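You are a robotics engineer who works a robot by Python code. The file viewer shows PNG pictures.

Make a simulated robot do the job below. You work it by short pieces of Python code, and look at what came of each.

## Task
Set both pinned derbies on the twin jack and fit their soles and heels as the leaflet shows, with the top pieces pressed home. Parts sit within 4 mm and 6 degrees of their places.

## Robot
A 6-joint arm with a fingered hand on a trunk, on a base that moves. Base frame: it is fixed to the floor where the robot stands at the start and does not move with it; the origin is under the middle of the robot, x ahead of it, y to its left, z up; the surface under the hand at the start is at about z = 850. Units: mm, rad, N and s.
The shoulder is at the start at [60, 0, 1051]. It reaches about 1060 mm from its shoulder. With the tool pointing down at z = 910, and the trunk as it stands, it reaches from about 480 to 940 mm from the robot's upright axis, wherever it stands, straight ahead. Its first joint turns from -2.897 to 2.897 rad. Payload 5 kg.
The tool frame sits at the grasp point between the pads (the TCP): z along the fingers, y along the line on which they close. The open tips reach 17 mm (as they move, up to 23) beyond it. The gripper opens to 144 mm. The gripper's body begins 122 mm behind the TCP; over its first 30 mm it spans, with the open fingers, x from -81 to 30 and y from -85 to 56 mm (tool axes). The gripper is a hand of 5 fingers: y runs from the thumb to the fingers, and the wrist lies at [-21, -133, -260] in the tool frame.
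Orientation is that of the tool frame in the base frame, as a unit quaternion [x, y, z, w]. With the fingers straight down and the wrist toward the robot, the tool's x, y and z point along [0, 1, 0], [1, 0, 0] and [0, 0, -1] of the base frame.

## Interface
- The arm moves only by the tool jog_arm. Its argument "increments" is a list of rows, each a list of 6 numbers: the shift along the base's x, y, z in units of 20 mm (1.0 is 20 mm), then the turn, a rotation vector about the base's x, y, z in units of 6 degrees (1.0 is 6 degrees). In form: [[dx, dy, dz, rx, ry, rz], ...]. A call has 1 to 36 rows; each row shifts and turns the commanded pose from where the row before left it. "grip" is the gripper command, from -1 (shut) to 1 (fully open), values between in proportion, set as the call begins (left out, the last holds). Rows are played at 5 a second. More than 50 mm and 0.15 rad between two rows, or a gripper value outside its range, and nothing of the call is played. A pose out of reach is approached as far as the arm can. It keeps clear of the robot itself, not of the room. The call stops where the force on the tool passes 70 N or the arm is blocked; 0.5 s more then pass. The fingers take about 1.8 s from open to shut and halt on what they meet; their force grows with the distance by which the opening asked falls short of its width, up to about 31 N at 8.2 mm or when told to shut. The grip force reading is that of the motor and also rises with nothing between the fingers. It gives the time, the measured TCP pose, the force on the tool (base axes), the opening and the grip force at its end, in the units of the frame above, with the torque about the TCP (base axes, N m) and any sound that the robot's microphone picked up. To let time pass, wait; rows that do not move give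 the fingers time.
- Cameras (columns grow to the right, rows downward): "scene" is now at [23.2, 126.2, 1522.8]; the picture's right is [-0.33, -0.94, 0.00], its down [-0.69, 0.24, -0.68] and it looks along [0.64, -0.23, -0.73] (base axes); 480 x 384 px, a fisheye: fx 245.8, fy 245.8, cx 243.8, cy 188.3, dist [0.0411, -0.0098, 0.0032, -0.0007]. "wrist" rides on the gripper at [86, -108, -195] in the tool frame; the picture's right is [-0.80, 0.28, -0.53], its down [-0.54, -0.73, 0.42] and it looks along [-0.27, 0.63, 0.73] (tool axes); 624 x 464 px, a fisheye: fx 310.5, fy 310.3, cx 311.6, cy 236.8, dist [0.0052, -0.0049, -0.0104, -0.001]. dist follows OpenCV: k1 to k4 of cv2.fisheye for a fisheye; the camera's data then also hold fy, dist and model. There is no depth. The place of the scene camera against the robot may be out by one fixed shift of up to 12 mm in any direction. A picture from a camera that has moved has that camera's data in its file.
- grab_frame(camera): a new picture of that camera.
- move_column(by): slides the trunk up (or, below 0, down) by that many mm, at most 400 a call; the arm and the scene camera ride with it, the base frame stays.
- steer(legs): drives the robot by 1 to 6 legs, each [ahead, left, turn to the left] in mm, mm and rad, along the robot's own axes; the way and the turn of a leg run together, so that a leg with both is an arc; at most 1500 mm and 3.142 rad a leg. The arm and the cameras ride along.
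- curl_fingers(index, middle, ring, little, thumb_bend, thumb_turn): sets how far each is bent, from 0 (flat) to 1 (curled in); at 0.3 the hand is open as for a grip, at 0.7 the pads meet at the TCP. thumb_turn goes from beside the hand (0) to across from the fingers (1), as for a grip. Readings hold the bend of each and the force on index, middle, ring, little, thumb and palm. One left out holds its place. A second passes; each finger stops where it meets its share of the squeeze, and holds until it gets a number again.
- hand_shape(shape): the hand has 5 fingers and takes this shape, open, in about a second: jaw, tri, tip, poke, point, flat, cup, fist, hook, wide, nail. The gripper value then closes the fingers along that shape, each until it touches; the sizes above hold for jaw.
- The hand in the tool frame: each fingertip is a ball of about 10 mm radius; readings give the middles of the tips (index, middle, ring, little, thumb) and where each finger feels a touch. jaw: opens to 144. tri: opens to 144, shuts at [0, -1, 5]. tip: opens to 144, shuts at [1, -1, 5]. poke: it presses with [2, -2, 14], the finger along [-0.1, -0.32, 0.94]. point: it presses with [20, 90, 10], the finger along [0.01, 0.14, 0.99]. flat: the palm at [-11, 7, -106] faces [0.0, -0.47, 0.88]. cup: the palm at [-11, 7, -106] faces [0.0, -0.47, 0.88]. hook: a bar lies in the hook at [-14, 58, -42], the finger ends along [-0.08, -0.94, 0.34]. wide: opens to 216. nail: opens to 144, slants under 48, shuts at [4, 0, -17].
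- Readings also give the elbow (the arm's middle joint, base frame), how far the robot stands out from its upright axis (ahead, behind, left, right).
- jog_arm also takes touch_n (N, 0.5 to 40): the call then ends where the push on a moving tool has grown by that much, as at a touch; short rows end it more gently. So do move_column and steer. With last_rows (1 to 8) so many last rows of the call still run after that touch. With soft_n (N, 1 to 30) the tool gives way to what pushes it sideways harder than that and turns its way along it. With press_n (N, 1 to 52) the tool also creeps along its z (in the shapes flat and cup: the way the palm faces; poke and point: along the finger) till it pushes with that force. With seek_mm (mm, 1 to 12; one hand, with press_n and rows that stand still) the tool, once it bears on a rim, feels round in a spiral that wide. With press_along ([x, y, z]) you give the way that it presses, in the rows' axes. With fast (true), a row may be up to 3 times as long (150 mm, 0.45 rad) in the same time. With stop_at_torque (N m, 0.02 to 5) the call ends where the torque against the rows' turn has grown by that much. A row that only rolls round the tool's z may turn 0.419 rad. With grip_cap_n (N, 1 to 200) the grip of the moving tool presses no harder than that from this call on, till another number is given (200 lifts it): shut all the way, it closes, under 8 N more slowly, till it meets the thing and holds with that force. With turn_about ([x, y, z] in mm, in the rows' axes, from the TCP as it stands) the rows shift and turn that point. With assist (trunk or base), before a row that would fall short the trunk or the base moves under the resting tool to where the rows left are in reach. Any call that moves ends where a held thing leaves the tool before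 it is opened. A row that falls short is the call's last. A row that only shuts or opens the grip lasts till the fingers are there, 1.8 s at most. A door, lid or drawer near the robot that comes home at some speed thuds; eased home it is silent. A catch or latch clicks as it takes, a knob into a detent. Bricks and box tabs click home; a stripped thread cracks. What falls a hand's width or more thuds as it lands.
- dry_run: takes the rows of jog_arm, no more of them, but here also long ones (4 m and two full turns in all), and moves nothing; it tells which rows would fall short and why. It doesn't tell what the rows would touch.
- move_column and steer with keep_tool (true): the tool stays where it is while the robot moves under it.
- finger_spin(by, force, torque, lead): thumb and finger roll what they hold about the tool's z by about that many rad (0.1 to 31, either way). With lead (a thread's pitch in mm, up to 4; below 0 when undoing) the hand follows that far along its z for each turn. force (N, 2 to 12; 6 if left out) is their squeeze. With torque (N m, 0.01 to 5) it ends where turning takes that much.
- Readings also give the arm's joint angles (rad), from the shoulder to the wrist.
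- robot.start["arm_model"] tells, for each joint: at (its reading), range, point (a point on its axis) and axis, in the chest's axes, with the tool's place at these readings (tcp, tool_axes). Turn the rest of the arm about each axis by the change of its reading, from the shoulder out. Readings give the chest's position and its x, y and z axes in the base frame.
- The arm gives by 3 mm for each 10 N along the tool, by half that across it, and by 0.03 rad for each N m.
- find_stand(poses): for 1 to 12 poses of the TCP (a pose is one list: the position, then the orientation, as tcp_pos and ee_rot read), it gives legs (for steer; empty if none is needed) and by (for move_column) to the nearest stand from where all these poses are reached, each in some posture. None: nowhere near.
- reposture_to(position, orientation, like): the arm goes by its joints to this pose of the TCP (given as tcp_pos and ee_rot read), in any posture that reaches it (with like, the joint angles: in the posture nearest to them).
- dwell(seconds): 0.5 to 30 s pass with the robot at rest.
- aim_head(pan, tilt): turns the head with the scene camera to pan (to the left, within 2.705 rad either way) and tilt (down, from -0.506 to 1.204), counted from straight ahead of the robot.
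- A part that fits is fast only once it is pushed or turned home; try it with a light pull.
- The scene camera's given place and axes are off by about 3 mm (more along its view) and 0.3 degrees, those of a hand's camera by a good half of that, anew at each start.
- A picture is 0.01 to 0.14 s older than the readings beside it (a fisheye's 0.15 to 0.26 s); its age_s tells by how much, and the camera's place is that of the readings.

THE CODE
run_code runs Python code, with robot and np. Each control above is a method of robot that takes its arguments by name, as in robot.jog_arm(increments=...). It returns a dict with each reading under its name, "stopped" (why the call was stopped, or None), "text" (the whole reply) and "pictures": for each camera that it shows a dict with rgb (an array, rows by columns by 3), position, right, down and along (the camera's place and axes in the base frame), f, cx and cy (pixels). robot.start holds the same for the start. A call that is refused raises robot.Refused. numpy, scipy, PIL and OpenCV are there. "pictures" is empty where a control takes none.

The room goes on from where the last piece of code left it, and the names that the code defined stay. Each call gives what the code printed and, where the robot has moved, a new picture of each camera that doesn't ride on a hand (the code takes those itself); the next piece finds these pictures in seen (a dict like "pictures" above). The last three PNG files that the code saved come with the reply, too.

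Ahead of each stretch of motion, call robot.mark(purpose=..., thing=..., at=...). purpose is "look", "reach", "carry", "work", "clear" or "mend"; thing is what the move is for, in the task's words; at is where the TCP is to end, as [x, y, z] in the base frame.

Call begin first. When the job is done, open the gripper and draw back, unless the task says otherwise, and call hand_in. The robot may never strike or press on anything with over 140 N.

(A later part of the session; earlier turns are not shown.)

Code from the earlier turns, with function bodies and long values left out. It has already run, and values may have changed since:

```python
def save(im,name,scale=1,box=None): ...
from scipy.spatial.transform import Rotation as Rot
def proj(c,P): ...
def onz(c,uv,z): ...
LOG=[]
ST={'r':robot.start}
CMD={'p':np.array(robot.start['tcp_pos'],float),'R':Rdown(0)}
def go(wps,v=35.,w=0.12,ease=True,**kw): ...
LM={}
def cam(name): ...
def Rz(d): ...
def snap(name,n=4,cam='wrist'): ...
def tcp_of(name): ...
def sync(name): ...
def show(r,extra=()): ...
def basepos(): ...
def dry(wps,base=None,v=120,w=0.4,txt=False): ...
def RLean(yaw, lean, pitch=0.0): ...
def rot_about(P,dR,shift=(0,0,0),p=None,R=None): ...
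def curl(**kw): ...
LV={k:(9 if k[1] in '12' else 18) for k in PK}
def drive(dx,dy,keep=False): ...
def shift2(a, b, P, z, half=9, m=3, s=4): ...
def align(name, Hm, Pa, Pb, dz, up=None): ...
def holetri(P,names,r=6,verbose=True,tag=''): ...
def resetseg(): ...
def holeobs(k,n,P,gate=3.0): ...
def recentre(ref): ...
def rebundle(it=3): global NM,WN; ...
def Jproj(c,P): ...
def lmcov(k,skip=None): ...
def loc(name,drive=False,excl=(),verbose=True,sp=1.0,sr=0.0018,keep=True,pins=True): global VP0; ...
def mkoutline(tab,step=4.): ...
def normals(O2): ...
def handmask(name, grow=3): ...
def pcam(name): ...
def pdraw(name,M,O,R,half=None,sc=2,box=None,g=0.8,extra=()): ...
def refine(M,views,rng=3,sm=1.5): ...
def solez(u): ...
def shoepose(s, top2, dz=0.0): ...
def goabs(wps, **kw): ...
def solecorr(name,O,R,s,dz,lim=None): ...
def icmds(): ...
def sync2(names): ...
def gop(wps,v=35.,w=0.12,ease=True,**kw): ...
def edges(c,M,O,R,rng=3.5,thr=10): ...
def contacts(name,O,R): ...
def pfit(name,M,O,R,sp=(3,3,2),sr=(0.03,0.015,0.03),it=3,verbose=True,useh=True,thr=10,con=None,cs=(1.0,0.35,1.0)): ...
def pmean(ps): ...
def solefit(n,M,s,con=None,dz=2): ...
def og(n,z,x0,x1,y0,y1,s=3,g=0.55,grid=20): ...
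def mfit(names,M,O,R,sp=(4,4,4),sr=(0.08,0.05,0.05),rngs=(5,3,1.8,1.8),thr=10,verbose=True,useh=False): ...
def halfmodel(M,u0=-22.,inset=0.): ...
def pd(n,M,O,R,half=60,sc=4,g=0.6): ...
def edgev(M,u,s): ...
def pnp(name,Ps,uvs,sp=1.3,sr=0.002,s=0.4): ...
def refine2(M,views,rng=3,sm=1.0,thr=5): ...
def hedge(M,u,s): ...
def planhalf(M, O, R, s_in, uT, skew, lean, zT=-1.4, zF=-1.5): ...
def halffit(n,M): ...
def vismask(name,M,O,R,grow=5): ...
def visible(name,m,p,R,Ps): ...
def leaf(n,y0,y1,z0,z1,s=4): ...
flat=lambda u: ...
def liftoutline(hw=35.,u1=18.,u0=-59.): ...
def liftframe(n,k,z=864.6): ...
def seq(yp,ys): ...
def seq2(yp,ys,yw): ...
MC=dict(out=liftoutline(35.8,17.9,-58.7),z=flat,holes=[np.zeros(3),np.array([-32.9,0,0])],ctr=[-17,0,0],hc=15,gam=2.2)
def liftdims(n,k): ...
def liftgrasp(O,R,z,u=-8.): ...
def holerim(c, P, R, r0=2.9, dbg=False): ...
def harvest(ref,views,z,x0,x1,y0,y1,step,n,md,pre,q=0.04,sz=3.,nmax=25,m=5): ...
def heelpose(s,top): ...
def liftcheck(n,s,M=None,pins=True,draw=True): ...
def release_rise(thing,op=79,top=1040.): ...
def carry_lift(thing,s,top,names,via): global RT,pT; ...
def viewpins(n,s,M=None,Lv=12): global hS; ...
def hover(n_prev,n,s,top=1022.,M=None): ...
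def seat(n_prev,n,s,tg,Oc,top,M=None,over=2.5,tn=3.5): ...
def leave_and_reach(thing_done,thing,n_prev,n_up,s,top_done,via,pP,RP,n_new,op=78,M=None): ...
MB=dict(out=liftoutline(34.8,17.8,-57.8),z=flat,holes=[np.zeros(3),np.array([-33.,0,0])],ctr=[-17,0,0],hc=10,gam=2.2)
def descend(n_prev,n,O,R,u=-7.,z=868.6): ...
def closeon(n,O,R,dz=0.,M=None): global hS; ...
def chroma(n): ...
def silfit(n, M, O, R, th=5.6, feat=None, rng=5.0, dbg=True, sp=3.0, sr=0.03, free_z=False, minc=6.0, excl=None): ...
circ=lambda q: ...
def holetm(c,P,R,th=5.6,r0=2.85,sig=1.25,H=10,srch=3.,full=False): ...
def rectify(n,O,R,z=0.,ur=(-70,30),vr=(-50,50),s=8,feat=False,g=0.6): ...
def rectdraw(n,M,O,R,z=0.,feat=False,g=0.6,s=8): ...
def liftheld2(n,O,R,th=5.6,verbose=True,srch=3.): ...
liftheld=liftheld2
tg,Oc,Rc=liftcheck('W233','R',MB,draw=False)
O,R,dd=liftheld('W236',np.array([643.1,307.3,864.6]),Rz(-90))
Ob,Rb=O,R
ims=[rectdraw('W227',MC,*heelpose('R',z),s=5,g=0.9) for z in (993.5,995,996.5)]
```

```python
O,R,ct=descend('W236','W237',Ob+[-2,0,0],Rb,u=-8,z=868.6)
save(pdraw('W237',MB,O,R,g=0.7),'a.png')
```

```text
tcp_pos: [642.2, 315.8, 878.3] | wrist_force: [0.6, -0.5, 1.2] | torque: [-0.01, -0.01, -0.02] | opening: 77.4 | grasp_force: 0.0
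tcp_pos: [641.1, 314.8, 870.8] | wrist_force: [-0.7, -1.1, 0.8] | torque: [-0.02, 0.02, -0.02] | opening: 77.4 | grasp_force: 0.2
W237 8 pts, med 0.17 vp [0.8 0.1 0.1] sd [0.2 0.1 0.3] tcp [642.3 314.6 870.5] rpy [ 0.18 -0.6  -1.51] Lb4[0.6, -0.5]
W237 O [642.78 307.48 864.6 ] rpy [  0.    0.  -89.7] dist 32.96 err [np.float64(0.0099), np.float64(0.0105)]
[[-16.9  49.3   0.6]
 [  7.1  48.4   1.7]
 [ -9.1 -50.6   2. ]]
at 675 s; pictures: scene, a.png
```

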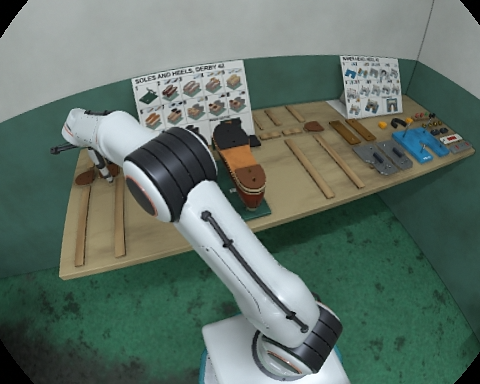

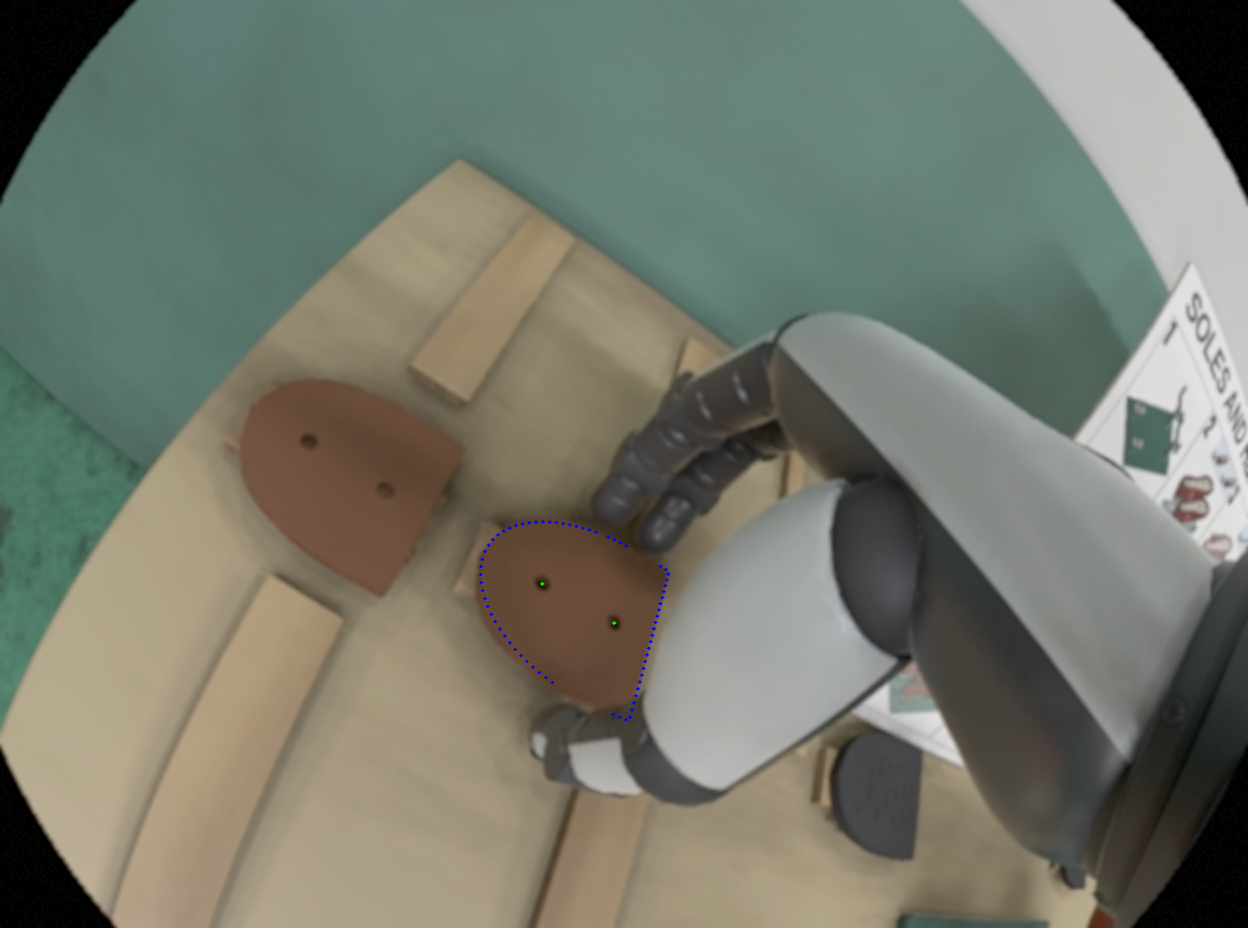

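```python
for k in LM:
    if k.startswith('Lb') and not k.startswith('Lbb'): print(k); LM[k]['gone']=True
O,R=closeon('W238',O,R,dz=-2.3,M=MB)
```

```text
Lb4
Lb3
tcp_pos: [641.2, 314.6, 868.0] | wrist_force: [1.5, -0.3, 0.2] | torque: [-0.02, -0.02, 0.0] | opening: 63.9 | grasp_force: 9.0 | finger forces: [3.8, 4.5, 0.1, 0.1, 8.0, 0.0] | touch: [[11.4, 33.2, 6.5], [-11.8, 35.3, 6.2], None, None, [0.4, -33.6, 5.6]]
W238 6 pts, med 0.17 vp [-0.3  0.  -0.5] sd [0.2 0.2 0.4] tcp [641.6 314.7 868.3] rpy [ 0.11 -0.67 -1.56] 
W238 O [642.18 308.99 864.6 ] rpy [  0.    0.  -90.9] dist 32.88 err [np.float64(0.0089), np.float64(0.009)]
[[-17.7  41.5  -1.6]
 [  6.   42.    0. ]
 [ -5.8 -43.3  -0.9]]
at 677 s; pictures: scene, a.png
```

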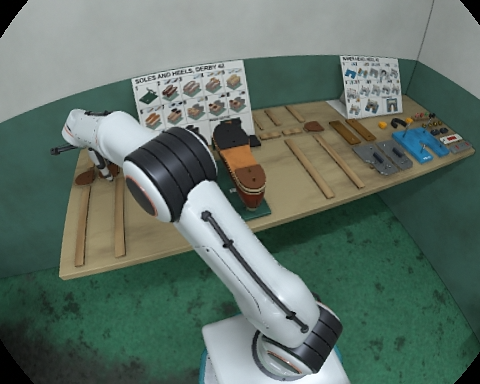

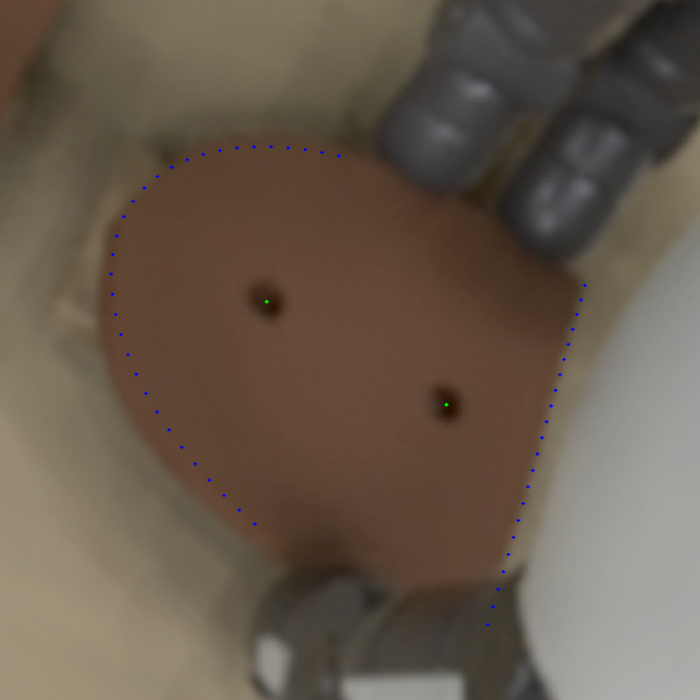

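```python
r=carry_lift('left inner brown lift','L',1001.5,['W237','W238'],[((610,300,950),15),((480,185,1040),58),((352,62,1045),None)])
out=viewpins('W239','L',MB,Lv=10)
```

```text
every row is in reach
tcp_pos: [352.2, 62.6, 1044.5] | wrist_force: [0.1, 0.1, -0.8] | torque: [0.02, 0.02, 0.01] | opening: 63.9 | grasp_force: 9.1 | finger forces: [3.5, 4.1, 0.1, 0.0, 7.5, 0.0]
W239 12 pts, med 0.19 vp [-0.2 -0.4  1.5] sd [0.2 0.3 0.3] tcp [ 352.1   61.2 1046.2] rpy [ 6.00e-02 -6.20e-01  8.96e+01] 
W239 O [ 357.63   61.18 1042.52] rpy [-0.05 -0.05  0.27] dist 32.67 err [np.float64(0.0168), np.float64(0.0308)]
in hand moved [-0.24 -0.76 -0.  ]
L3 [ 330.9   23.1 1009.5] (array([ 330.7,   23.3, 1009.5]), np.float64(0.99))
L4 [ 297.8   22.9 1009.9] (array([ 297.7,   23. , 1009.9]), np.float64(0.99))
at 682 s; pictures: scene, a.png, b.png
```

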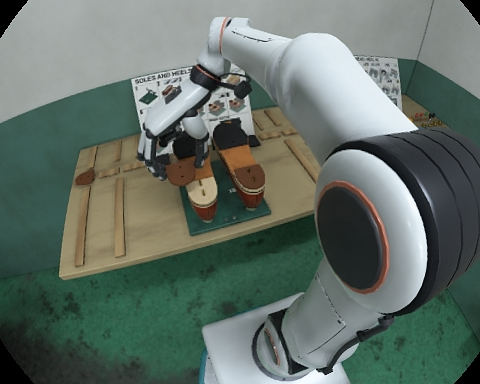

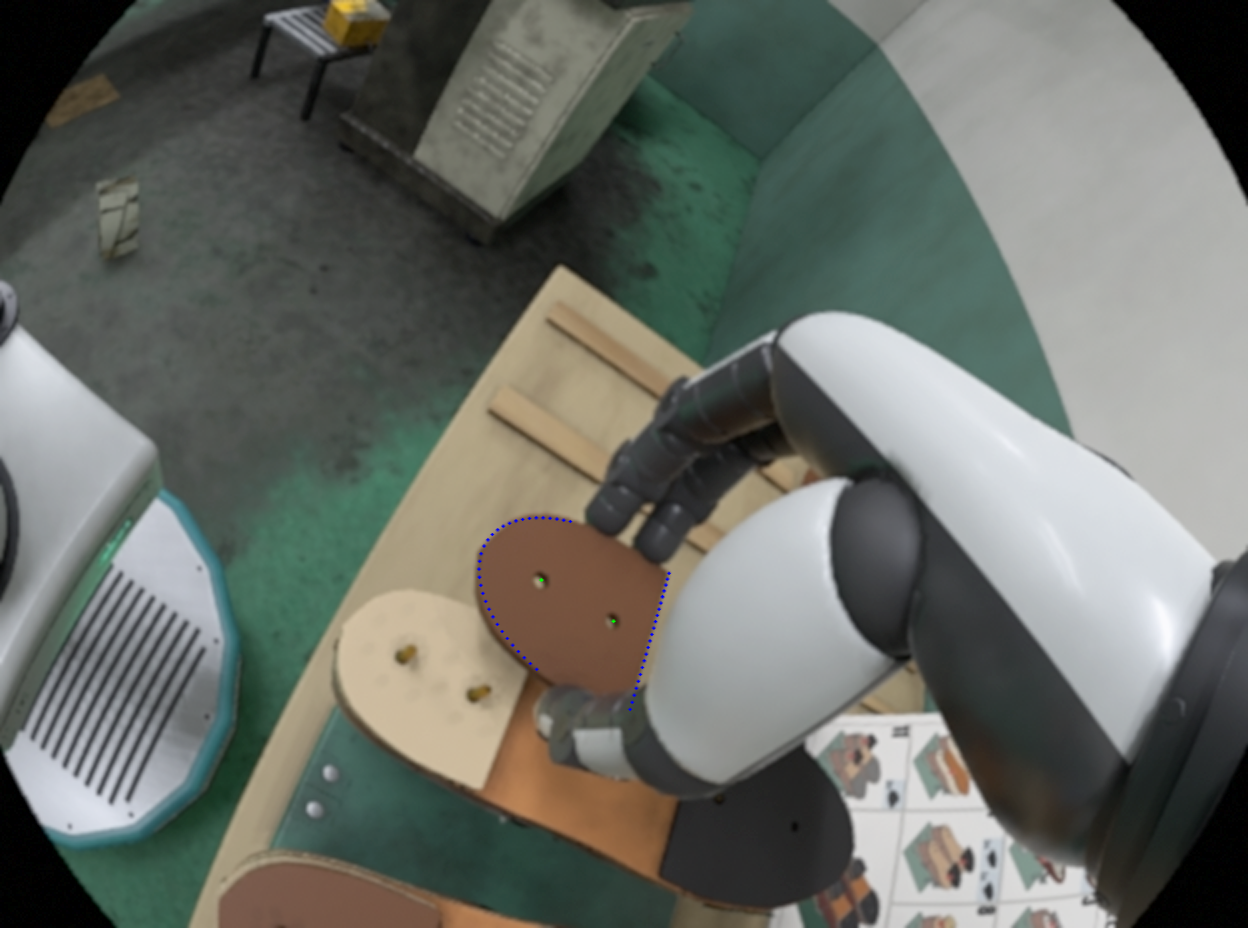

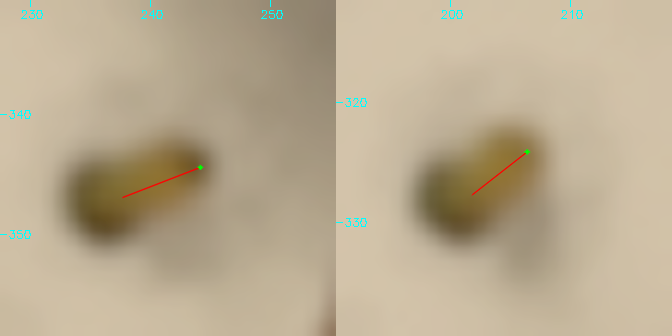

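```python
tg,Oc,Rc=hover('W239','W240','L',1022.5,MB)
```

```text
tcp_pos: [324.2, 25.2, 1025.4] | wrist_force: [1.0, -0.3, -0.9] | torque: [0.0, -0.02, -0.04] | opening: 63.7 | grasp_force: 8.9
W240 10 pts, med 0.31 vp [ 1.3 -0.1 -0.4] sd [0.2 0.2 0.3] tcp [ 326.4   24.1 1024.8] rpy [ 0.09 -0.56 89.57] pR4[-0.4, -0.5]
W240 O [ 331.16   23.81 1021.15] rpy [-0.11 -0.02 -1.24] dist 32.5 err [np.float64(0.0128), np.float64(0.0206)]
in hand moved [-0.72 -0.21  0.  ] | shift [-0.33 -1.16] turn 1.58 top 1021.1
at 684 s; pictures: scene, a.png, b.png
```

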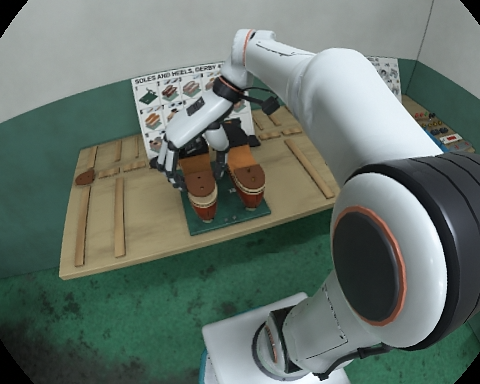

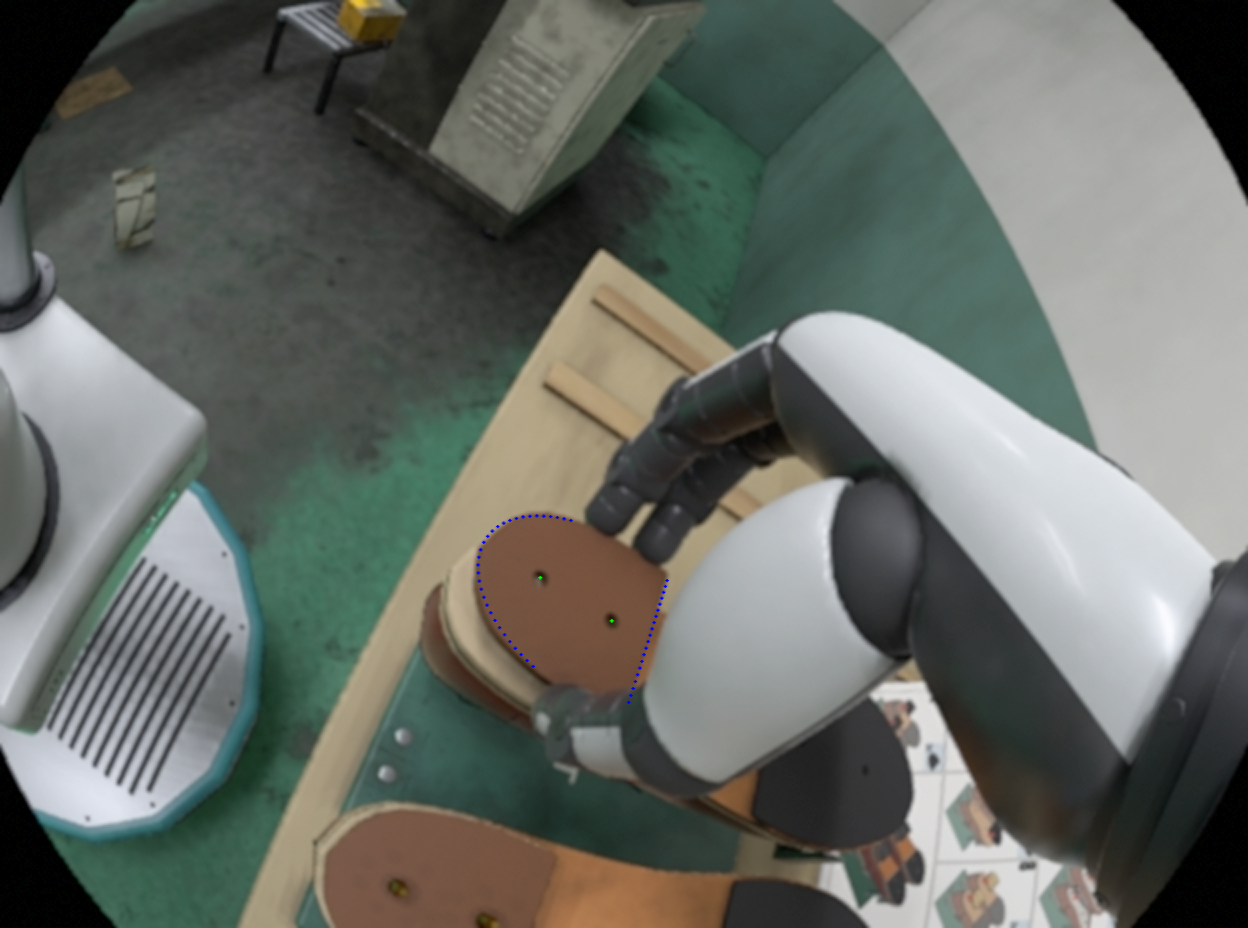

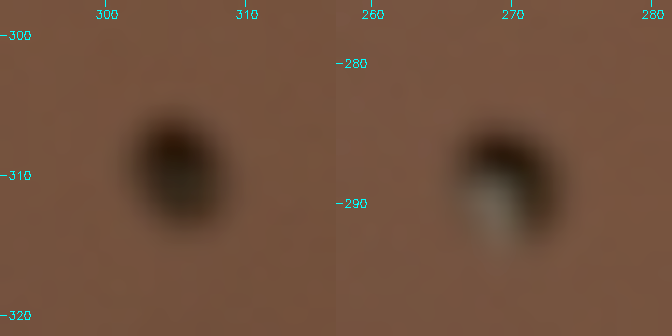

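```python
snap('W241'); tg,Oc,Rc=liftcheck('W241','L',MB,draw=False)
p_,R_=tcp_of('W238'); 
ims=[rectdraw('W241',MB,Oc,Rc,s=7,g=0.8),rectdraw('W241',MB,Oc,Rc,s=7,feat=True)]
save(np.hstack(ims),'a.png')
print(contacts('W241',Oc,Rc).round(1))
print(pfit('W241',MB,Oc,Rc,sp=(1,1,0.5),sr=(0.02,0.03,0.02),useh=False,thr=3)[0])
```

```text
W241 10 pts, med 0.3 vp [ 1.3 -0.1 -0.4] sd [0.2 0.2 0.3] tcp [ 326.4   24.  1024.8] rpy [ 8.000e-02 -5.700e-01  8.957e+01] pR4[-0.3, -0.5]
W241 O [ 331.19   23.8  1021.12] rpy [-0.1  -0.03 -1.22] dist 32.49 err [np.float64(0.0129), np.float64(0.0203)]
in hand moved [-0.73 -0.21 -0.  ] | shift [-0.36 -1.14] turn 1.56 top 1021.1
[[-16.8  41.2  -0.7]
 [  7.1  42.3  -1.1]
 [ -4.7 -42.4  -1.6]]
W241 edges 18 med 0.44 holes [] chg [1.  1.3 0.2] [ 0.6  2.1 -0.8] O [ 332.2   24.9 1020.7] rpy [ 0.44  2.08 -2.03] 
[ 332.23796205   24.85789648 1020.66464532]
at 684 s; pictures: a.png
```

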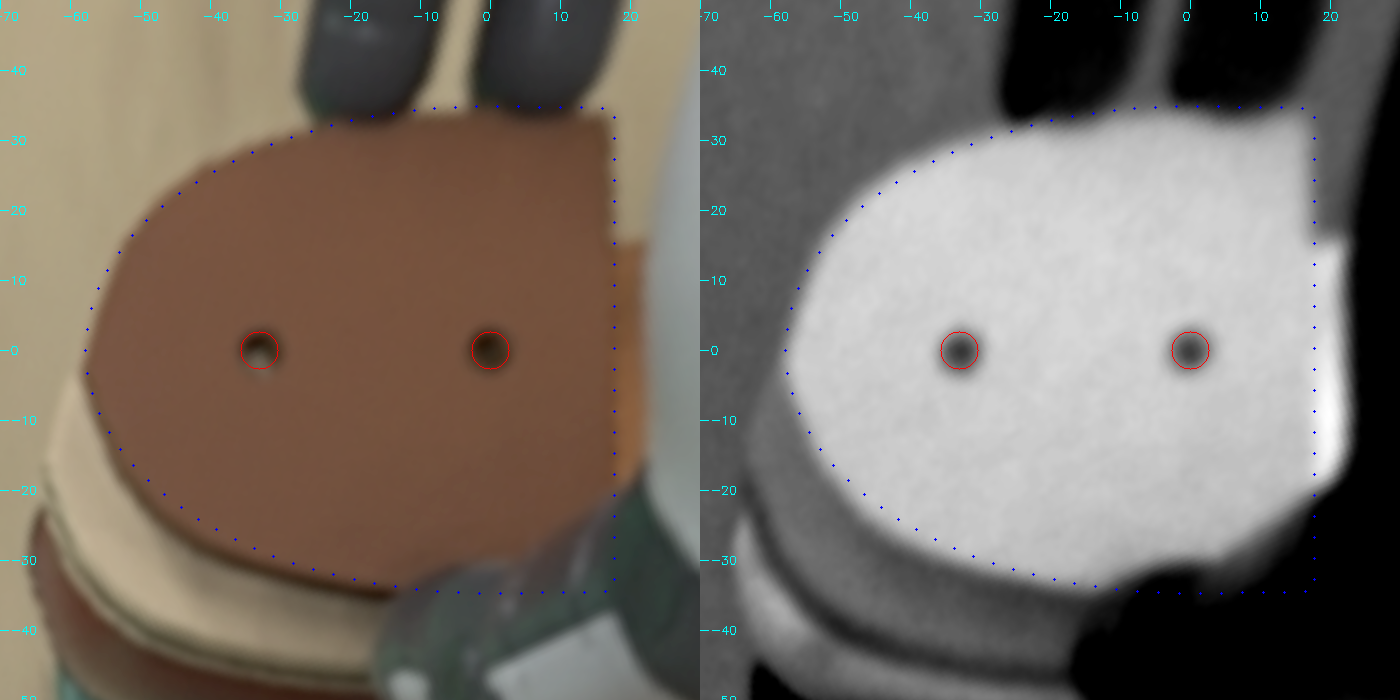

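```python
p_,R_=tcp_of('W241'); mid=Oc-Rc[:,0]*16.5
tg=rot_about(mid,Rz(0.5),np.array([-0.3,-1.1,0]),p_,R_)
O,R=seat('W241','W242','L',tg,Oc,1001.0,MB)
```

```text
stopped: stopped in row 10: the force on the tool changed by as much as was asked; the commanded pose now lies on the row's line, as far along as the tool got | tcp_pos: [322.4, 24.6, 1006.4] | wrist_force: [2.0, 0.5, -0.5] | torque: [0.0, -0.03, 0.0] | opening: 57.3 | grasp_force: 8.9 | finger forces: [3.5, 3.9, 0.0, 0.0, 7.3, 0.0] | touch: [[11.5, 32.6, 6.3], [-12.8, 35.2, 5.7], None, None, [-0.1, -34.4, 3.7]]
W242 10 pts, med 0.32 vp [ 0.8 -0.5 -0.2] sd [0.2 0.2 0.3] tcp [ 324.2   22.6 1006.1] rpy [ 4.000e-02 -5.600e-01  9.009e+01] pR4[-0.2, -0.6]
lift at [ 329.7   22.6 1002.4] seat 1001.0
at 687 s; pictures: scene, b.png
```

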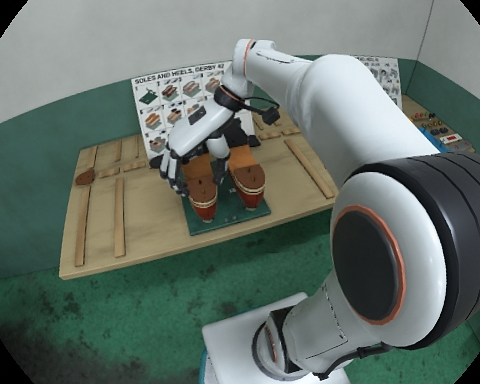

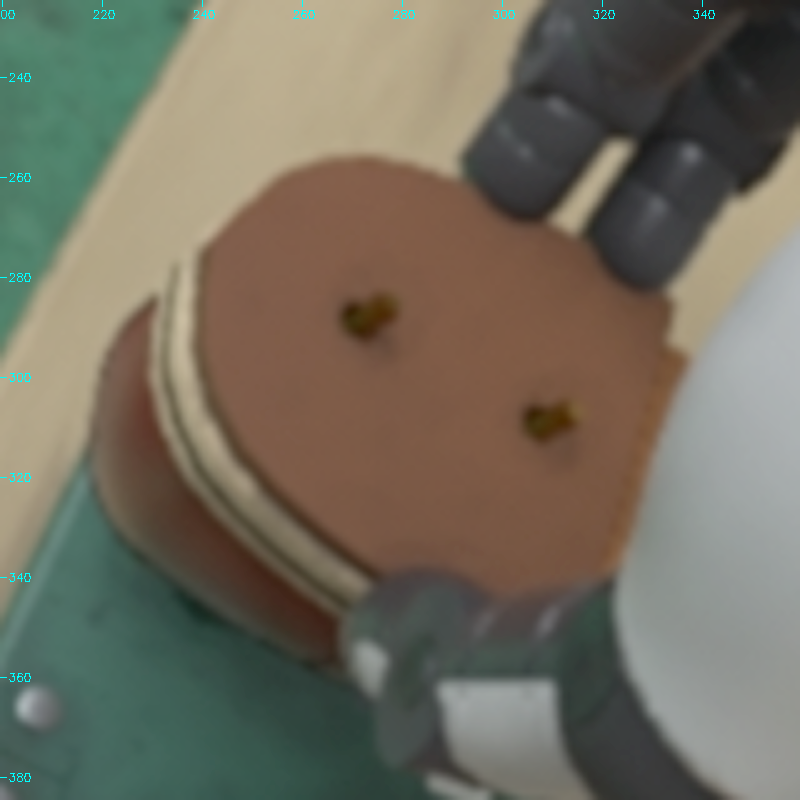

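```python
for rows,kw,r in LOG[-400:]:
    if 'curl' in kw or any('index' in str(k) for k in kw): print(kw, r.get('clock'), r.get('opening'), r.get('finger forces'), {k:v for k,v in r.items() if 'bend' in k})
print({k:v for k,v in ST['r'].items() if k not in('pictures','text')})
for n in ('W236','W237'):
    O,R,dd=liftheld(n,np.array([643,407.7,864.6]),Rz(-90))
OLbb,RLbb=O,R
o,f=rectify('W237',O,R,z=856.5-864.6,ur=(-80,50),vr=(-90,90),s=5,g=0.8); save(o,'a.png')
save(rectdraw('W237',MB,O,R,s=7),'b.png')
```

```text
{'curl': 0.84} 335.3 21.2 [6.9, 0.0, 0.0, 0.0, 8.2, 0.0] {'bend': [0.73, 0.98, 1.0, 1.0, 0.5, 1.0]}
{'curl': {'middle': 0.77}} 336.2 21.2 [6.9, 0.1, 0.0, 0.1, 8.1, 0.0] {'bend': [0.73, 0.95, 1.0, 1.0, 0.5, 1.0]}
{'curl': {'middle': 0.77}} 338.1 21.2 [6.8, 0.1, 0.0, 0.1, 8.0, 0.0] {'bend': [0.73, 0.93, 1.0, 1.0, 0.51, 1.0]}
{'curl': {'middle': 0.74}} 339.0 21.2 [6.9, 0.0, 0.1, 0.0, 8.0, 0.1] {'bend': [0.73, 0.91, 1.0, 1.0, 0.51, 1.0]}
{'curl': {'middle': 0.74}} 339.9 21.2 [6.8, 0.0, 0.0, 0.1, 8.0, 0.0] {'bend': [0.73, 0.89, 1.0, 1.0, 0.51, 1.0]}
{'curl': {'middle': 0.74}} 340.8 21.2 [6.9, 0.1, 0.1, 0.0, 8.1, 0.1] {'bend': [0.73, 0.88, 1.0, 1.0, 0.51, 1.0]}
{'curl': {'middle': 0.74}} 341.7 21.2 [7.0, 0.1, 0.1, 0.0, 8.1, 0.0] {'bend': [0.73, 0.87, 1.0, 1.0, 0.51, 1.0]}
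{'curl': {'middle': 0.74}} 342.6 21.2 [7.1, 0.1, 0.0, 0.0, 8.4, 0.0] {'bend': [0.73, 0.86, 1.0, 1.0, 0.51, 1.0]}
{'curl': {'middle': 0.74}} 343.5 21.2 [7.0, 0.0, 0.0, 0.0, 8.3, 0.1] {'bend': [0.73, 0.85, 1.0, 1.0, 0.51, 1.0]}
{'curl': {'middle': 0.74}} 344.4 21.2 [7.0, 0.0, 0.0, 0.0, 8.1, 0.0] {'bend': [0.73, 0.83, 1.0, 1.0, 0.51, 1.0]}
{'curl': {'middle': 0.74}} 345.3 21.2 [7.3, 0.0, 0.0, 0.0, 8.5, 0.1] {'bend': [0.73, 0.82, 1.0, 1.0, 0.51, 1.0]}
{'curl': {'middle': 0.74}} 346.2 21.2 [7.3, 1.4, 0.1, 0.0, 7.6, 0.0] {'bend': [0.73, 0.82, 1.0, 1.0, 0.51, 1.0]}
{'curl': {'middle': 0.74}} 347.5 21.2 [7.3, 1.6, 0.0, 0.0, 7.5, 0.1] {'bend': [0.73, 0.79, 1.0, 1.0, 0.51, 1.0]}
{'curl': {'middle': 0.95}} 359.9 20.6 [6.2, 0.0, 0.0, 0.0, 9.6, 0.1] {'bend': [0.73, 0.79, 1.0, 1.0, 0.51, 1.0]}
{'curl': {'middle': 0.413}} 551.7 121.0 [0.0, 0.1, 0.0, 0.1, 0.0, 0.0] {'bend': [0.38, 0.41, 0.95, 0.96, 0.37, 0.99]}
{'curl': {'index': 0.56, 'middle': 0.6, 'thumb_bend': 0.56}} 562.6 103.5 [3.7, 2.0, 0.1, 0.0, 8.7, 0.0] {'bend': [0.41, 0.45, 0.95, 0.96, 0.4, 0.99]}
{'curl': {'index': 0.375, 'middle': 0.415, 'thumb_bend': 0.372}} 574.3 115.3 [0.0, 0.0, 0.0, 0.0, 1.9, 0.0] {'bend': [0.37, 0.41, 0.95, 0.96, 0.38, 0.99]}
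{'curl': {'index': 0.438, 'middle': 0.43, 'thumb_bend': 0.41}} 598.4 107.0 [0.1, 0.2, 0.0, 0.1, 0.0, 0.0] {'bend': [0.43, 0.43, 1.0, 1.0, 0.42, 0.99]}
{'stopped': "stopped in row 10: the force on the tool changed by as much as was asked; the commanded pose now lies on the row's line, as far along as the tool got", 'clock': 686.7, 'tcp_pos': [322.4, 24.6, 1006.4], 'ee_rot': [0.0, 1.0, 0.005, -0.001], 'wrist_force': [2.0, 0.5, -0.5], 'torque': [0.0, -0.03, 0.0], 'opening': 57.3, 'grasp_force': 8.9, 'shape': 'tri', 'bend': [0.54, 0.53, 1.0, 1.0, 0.54, 1.0], 'finger forces': [3.5, 3.9, 0.0, 0.0, 7.3, 0.0], 'fingertips': [[12.6, 38.4, 6.6], [-11.5, 40.1, 6.1], [-36.3, -5.1, -93.1], [-51.8, -8.0, -100.3], [-0.2, -40.5, 4.6]], 'touch': [[11.5, 32.6, 6.3], [-12.8, 35.2, 5.7], None, None, [-0.1, -34.4, 3.7]], 'joint angles': [0.127, -0.14, 0.0, 1.908, 0.089, 1.801, -2.351], 'elbow': [-60.3, -64.8, 1307.0], "joints allow a turn about the tool's z of": [1.047, -0.524], 'trunk travel left (down, up)': [-361.0, 229.0], 'robot x, y, heading': [-115.5, -62.1, 0.007], 'stands out': [524.0, 319.0, 319.0, 319.0], 'chest position': [-111.8, -62.9, 950.9], 'chest axes': [[1.0, 0.0026, -0.0005], [-0.0026, 1.0, -0.0005], [0.0005, 0.0005, 1.0]], 'head pan, tilt': [-0.342, 0.82], 'stopped in row 10': "the force on the tool changed by as much as was asked; the commanded pose now lies on the row's line, as far along as the tool got"}
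W236 O [642.97 407.58 864.6 ] rpy [  0.     0.   -90.42] dist 33.3 err [np.float64(0.0091), np.float64(0.0098)]
W237 O [642.91 407.68 864.6 ] rpy [  0.     0.   -90.18] dist 32.99 err [np.float64(0.0103), np.float64(0.0108)]
at 687 s; pictures: a.png, b.png
```

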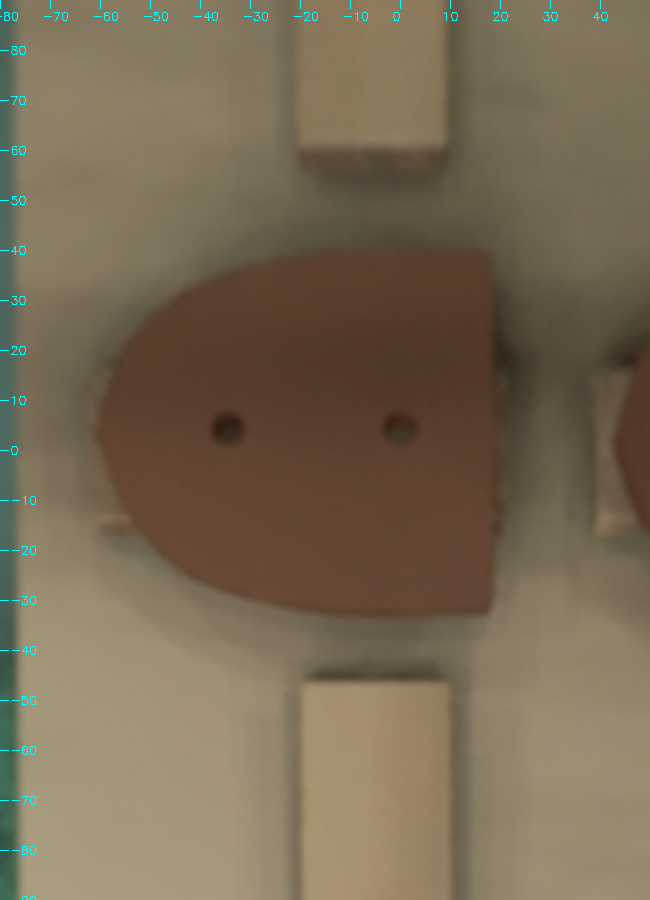

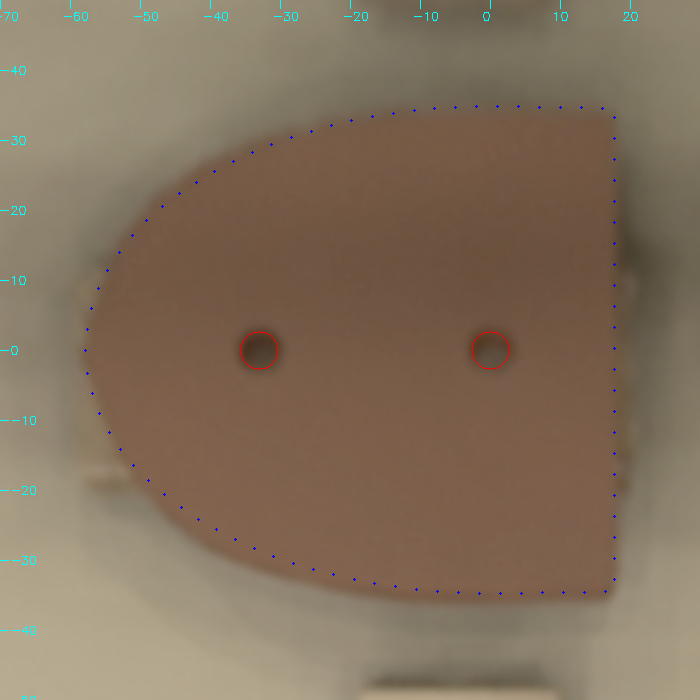

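```python
LV['L3']=LV['L4']=8
dat=np.array([[r['bend'][0],r['fingertips'][0][1],r['bend'][1],r['fingertips'][1][1],r['bend'][4],r['fingertips'][4][1]] for rows,kw,r in LOG[-150:] if 'bend' in r and r.get('shape')=='tri' and 0.4<r['bend'][0]<0.6])
for j in (0,2,4): print(np.polyfit(dat[:,j],dat[:,j+1],1).round(1))
pLbb=np.array([644.0,428.6,868.3]); RLg=RLean(-13,0,0.6)
leave_and_reach('left inner brown lift','left outer brown lift','W242','W243','L',1002,[((470,220,1045),50),((605,390,965),2)],(642,429,912),RLg,'W244',op=77,M=MB)
O,R,dd=liftheld('W244',OLbb,RLbb); print(contacts('W244',O,R).round(1), ST['r']['bend'])
save(pdraw('W244',MB,O,R,g=0.7),'a.png')
save(rectdraw('W243',MB,*heelpose('L',1002),s=6,g=0.8),'b.png')
```

```text
[-179.6  135.7]
[-172.9  132.9]
[ 175.3 -135.7]
tcp_pos: [322.4, 24.5, 1006.6] | wrist_force: [0.5, -0.5, 0.0] | torque: [0.02, 0.02, 0.04] | opening: 76.9 | grasp_force: 0.0 | finger forces: [0.0, 0.1, 0.0, 0.0, 0.0, 0.0]
would fall short: row 4 (row 4: the arm is stretched; short by 13.0 mm and 0.052 rad; the last pose is in reach with the trunk moved by 50.0 mm; with 
Traceback (most recent call last):
  File "code377", line 5, in <module>
    leave_and_reach('left inner brown lift','left outer brown lift','W242','W243','L',1002,[((470,220,1045),50),((605,390,965),2)],(642,429,912),RLg,'W244',op=77,M=MB)
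    ~~~~~~~~~~~~~~~^^^^^^^^^^^^^^^^^^^^^^^^^^^^^^^^^^^^^^^^^^^^^^^^^^^^^^^^^^^^^^^^^^^^^^^^^^^^^^^^^^^^^^^^^^^^^^^^^^^^^^^^^^^^^^^^^^^^^^^^^^^^^^^^^^^^^^^^^^^^^^^^^^^^
  File "code351", line 4, in leave_and_reach
    t=dry([(pU,RU)]+wps); print(t); assert t.startswith('every')
                                           ~~~~~~~~~~~~^^^^^^^^^
AssertionError
at 688 s; pictures: scene
```

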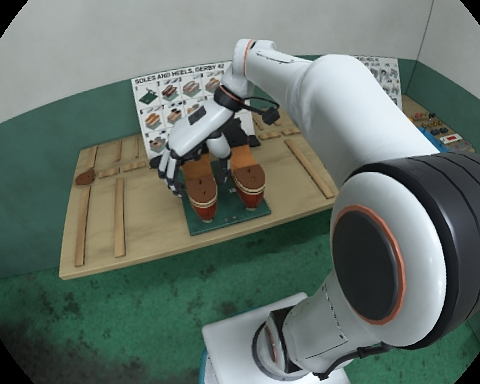

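```python
pU=np.r_[CMD['p'][:2],1040.]; RU=CMD['R'].copy()
w=[(pU,RU),((470,220,1045),RLean(50,0,.6)),((605,390,965),RLean(2,0,.6)),((642,429,912),RLg),(pLbb,RLg)]
print(dry(w,txt=True))
print(dry(w[:3]+[(pLbb,RLg)],txt=True))
for b in [(-115,-62),(-100,-62),(-90,-62),(-115,-40),(-115,-20),(-100,-30)]:
    print(b,dry(w,base=[b[0],b[1],basepos()[2]])[:60], '|', dry([(pU,RU),((325,-98,1040),RLean(89,0,.6)),((325,-98,1008),RLean(89,0,.6)),((480,-215,1035),RLean(55,0,.6)),((643,-518,912),RLean(-1,0,.6)),((643,-518,868),RLean(-1,0,.6))],base=[b[0],b[1],basepos()[2]])[:80])
print(basepos())
```

```text
would fall short: row 4 (row 4: the arm is stretched; short by 13.0 mm and 0.052 rad; another posture of the arm reaches the last pose; with assist the robot looks for a place from which the rows are in reach)
every row is in reach
(-115, -62) would fall short: row 4 (row 4: the arm is stretched; short  | every row is in reach
(-100, -62) every row is in reach | every row is in reach
(-90, -62) every row is in reach | every row is in reach
(-115, -40) every row is in reach | would fall short: row 5, 6 (row 5: the arm is stretched; short by 32.0 mm and 0.
(-115, -20) every row is in reach | would fall short: row 5, 6 (row 5: the arm is stretched; short by 63.0 mm and 0.
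(-100, -30) every row is in reach | would fall short: row 5 (row 5: the arm is stretched; short by 24.0 mm and 0.052
[-111.8  -62.9  951. ]
at 688 s; pictures: scene
```

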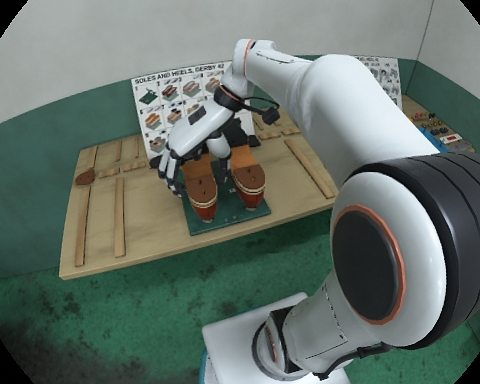

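```python
r=go([(pU,RU)],v=16,ease=False); show(r)
snap('W243'); loc('W243',excl=('L3','L4'))
save(rectdraw('W243',MB,*heelpose('L',1002),s=6,g=0.8),'b.png')
robot.mark(purpose='reach',thing='left outer brown lift',at=[644,429,868])
r=drive(26,0); show(r,['robot x, y, heading'])
w=[((480,220,1045),RLean(50,0,.6)),((605,390,965),RLean(2,0,.6)),((641,429,912),RLg)]
t=dry(w+[(pLbb,RLg)]); print(t); assert t.startswith('every')
r=gop([(np.array(a,float),b) for a,b in w],v=38,w=0.13); show(r,['fingertips','bend'])
snap('W244'); loc('W244',drive=True,pins=False)
O,R,dd=liftheld('W244',OLbb,RLbb); print(contacts('W244',O,R).round(1))
save(pdraw('W244',MB,O,R,g=0.7),'a.png')
```

```text
tcp_pos: [324.8, 23.4, 1040.3] | wrist_force: [-0.9, 0.0, 0.2] | torque: [-0.03, 0.0, -0.01] | opening: 76.9 | grasp_force: 0.0
W243 13 pts, med 0.23 vp [ 0.8  0.2 -2.1] sd [0.2 0.2 0.3] tcp [ 325.8   22.4 1037.8] rpy [-2.00e-02 -6.00e-01  9.01e+01] pR3[-0.1, -0.3] pR4[-0.3, -0.6]
tcp_pos: [350.1, 23.0, 1040.5] | wrist_force: [-0.4, -0.4, 0.6] | torque: [0.0, -0.01, 0.03] | opening: 76.9 | grasp_force: 0.0 | robot x, y, heading: [-85.7, -64.1, 0.002]
every row is in reach
tcp_pos: [642.4, 430.0, 913.7] | wrist_force: [-0.5, -0.1, 0.0] | torque: [0.01, -0.03, 0.01] | opening: 77.0 | grasp_force: 0.0 | fingertips: [[12.6, 48.2, 6.2], [-12.1, 48.8, 6.1], [-35.8, -9.2, -79.2], [-50.6, -11.4, -87.8], [-0.1, -49.8, 4.2]] | bend: [0.49, 0.49, 0.95, 0.96, 0.49, 1.0]
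W244 7 pts, med 0.11 vp [ 0.9  0.3 -2.4] sd [0.4 0.5 1.2] tcp [642.8 428.9 910.4] rpy [  0.04  -0.78 -12.94] 
W244 O [642.98 407.73 864.6 ] rpy [  0.     0.   -90.05] dist 33.22 err [np.float64(0.0099), np.float64(0.0124)]
[[-22.7  49.7  40.2]
 [  1.5  44.8  40.3]
 [-32.2 -48.7  40.9]]
at 695 s; pictures: scene, b.png, a.png
```

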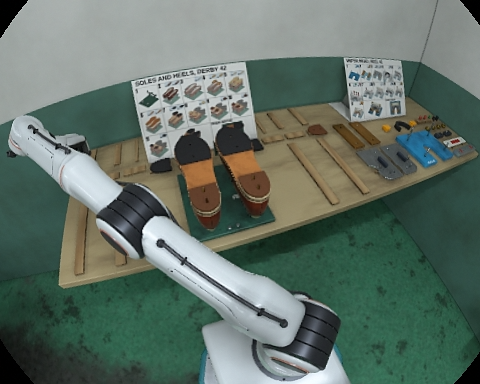

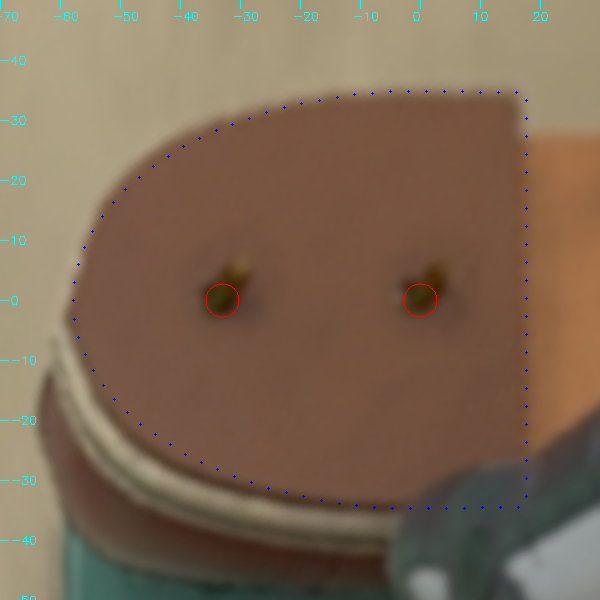

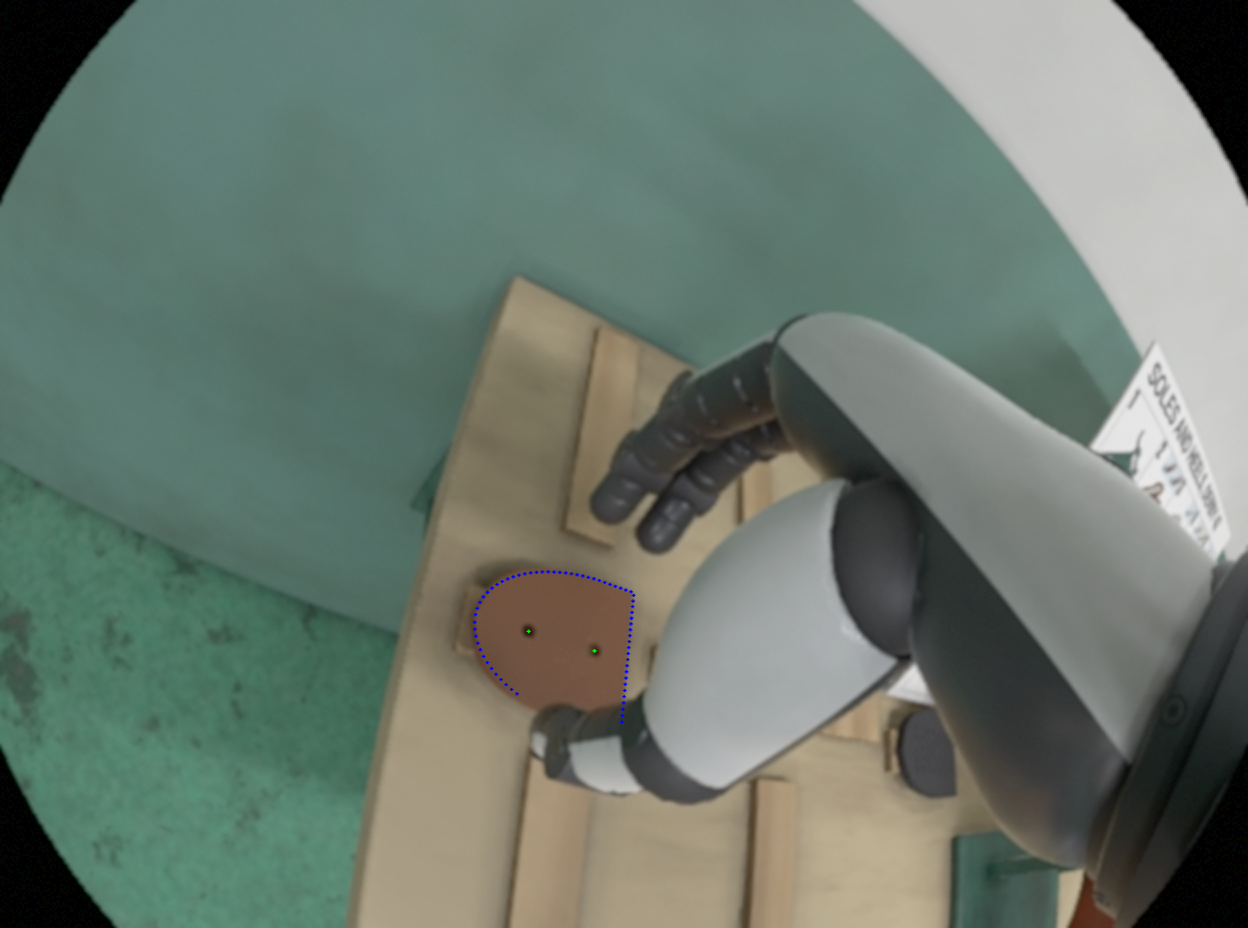

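```python
OLbb,RLbb=O,R
sync('W244'); p_,R_=tcp_of('W244')
r=curl(index=0.526); show(r,['fingertips','bend'])
pG=np.array([p_[0]+2.6,p_[1]-0.5,868.6])
r=go([(pG+[0,0,22],RLg),(pG+[0,0,9],RLg)],v=16); show(r)
r=gop([(pG,RLg)],v=3,touch_n=2.5); show(r,['touch'])
snap('W245'); loc('W245',pins=False)
O,R,dd=liftheld('W245',OLbb,RLbb); print(contacts('W245',O,R).round(1))
save(pd('W245',MB,O,R,half=90,sc=5,g=0.7),'a.png')
```

```text
tcp_pos: [642.9, 428.7, 913.6] | wrist_force: [0.2, -0.1, -0.1] | torque: [0.02, -0.02, 0.02] | opening: 78.1 | grasp_force: 0.0 | fingertips: [[9.1, 43.6, 5.7], [-12.1, 48.8, 6.1], [-35.8, -9.2, -79.2], [-50.6, -11.4, -87.8], [-0.1, -49.8, 4.2]] | bend: [0.52, 0.49, 0.95, 0.96, 0.49, 1.0]
tcp_pos: [642.8, 427.3, 879.0] | wrist_force: [-0.4, 0.0, -0.3] | torque: [0.03, -0.05, -0.02] | opening: 78.1 | grasp_force: 0.0
tcp_pos: [643.8, 429.1, 870.3] | wrist_force: [0.8, -0.5, 0.0] | torque: [0.01, 0.03, 0.02] | opening: 78.1 | grasp_force: 0.1
W245 few landmarks ['lf29', 'Lbb4'] tcp [644.7 428.8 867. ]
W245 O [642.51 410.71 864.6 ] rpy [  0.     0.   -90.78] dist 32.77 err [np.float64(0.0721), np.float64(0.0127)]
[[-17.5  45.3  -3.7]
 [  4.1  47.1  -3.2]
 [-28.5 -46.7  -2.2]]
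at 699 s; pictures: scene, a.png
```

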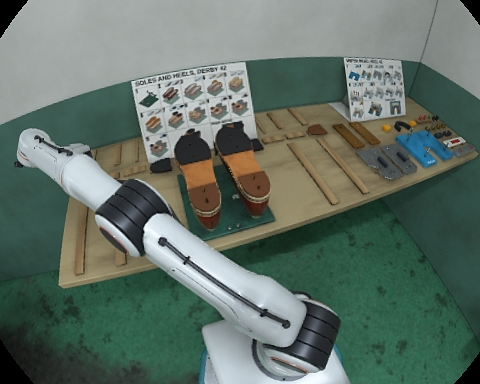

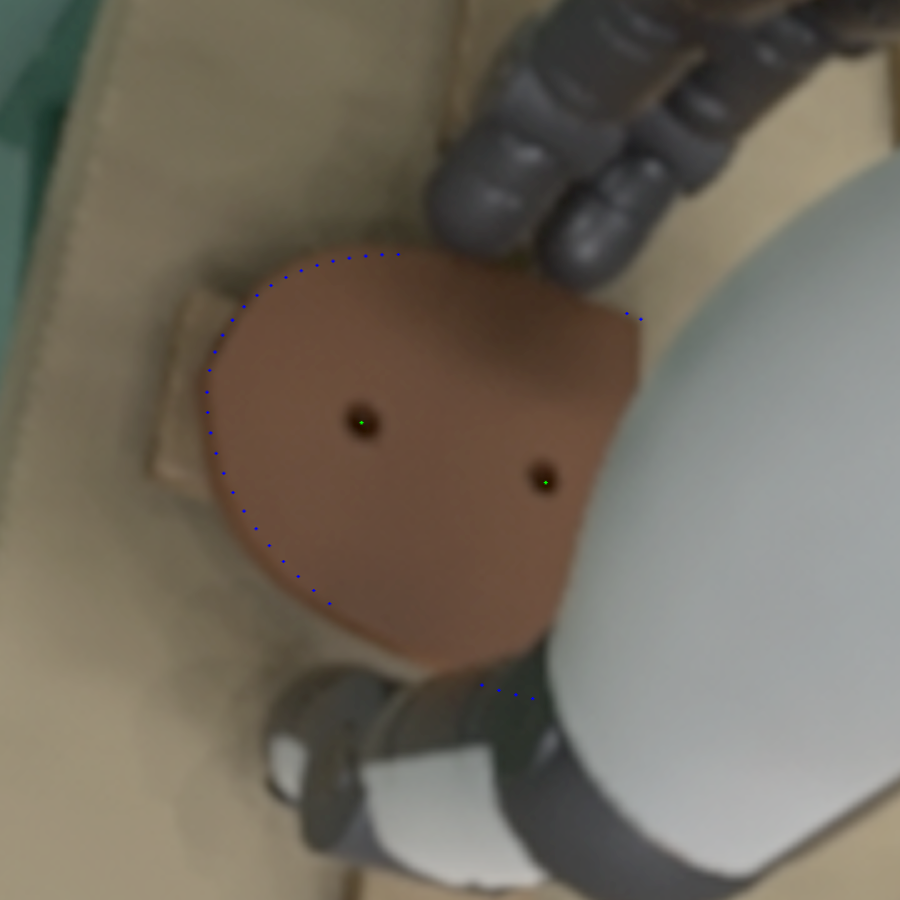

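```python
def liftheld(n,O,R,th=5.8,verbose=True,srch=3.,H=(7,10)):
    c=dict(cam(n)); c.pop('mask',None)
    o=[holetm(c,O+R@np.array(q),R,th=th,sig=1.3,srch=srch,H=h) for q,h in zip(([0,0,0],[-33.,0,0]),H)]
    Ps=[a[0] for a in o]; d=Ps[0]-Ps[1]; dd=np.linalg.norm(d); ex_=d/dd; Rn=np.c_[ex_,np.cross(R[:,2],ex_),R[:,2]]; On=(Ps[0]+Ps[1])/2+ex_*16.5
    if verbose: print(n,'O',On.round(2),'rpy',Rot.from_matrix(Rn).as_euler('xyz',degrees=True).round(2),'dist',round(dd,2),'err',[round(float(a[1]),4) for a in o])
    return On,Rn,dd
O,R,dd=liftheld('W245',O,R); print(contacts('W245',O,R).round(1))
ims=[]
for z in (864.6,862):
    O2=onz(cam('W245'),proj(cam('W245'),O),z); O2,R2,dd=liftheld('W245',O2,R); ims.append(rectdraw('W245',MB,O2,R2,s=7,g=0.7)); print(contacts('W245',O2,R2).round(1))
save(np.hstack(ims),'a.png')
```

```text
W245 O [642.97 410.95 864.6 ] rpy [  0.     0.   -89.92] dist 32.43 err [0.012, 0.0124]
[[-16.6  45.1  -3.7]
 [  5.   46.6  -3.2]
 [-29.  -46.8  -2.2]]
W245 O [642.98 410.94 864.6 ] rpy [  0.    0.  -89.9] dist 32.45 err [0.012, 0.0124]
[[-16.6  45.1  -3.7]
 [  5.   46.6  -3.2]
 [-29.  -46.8  -2.2]]
W245 O [644.09 409.5  862.  ] rpy [  0.     0.   -89.95] dist 32.85 err [0.0126, 0.013]
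[[-18.   44.   -1.1]
 [  3.6  45.5  -0.6]
 [-30.4 -47.9   0.4]]
at 699 s; pictures: a.png
```

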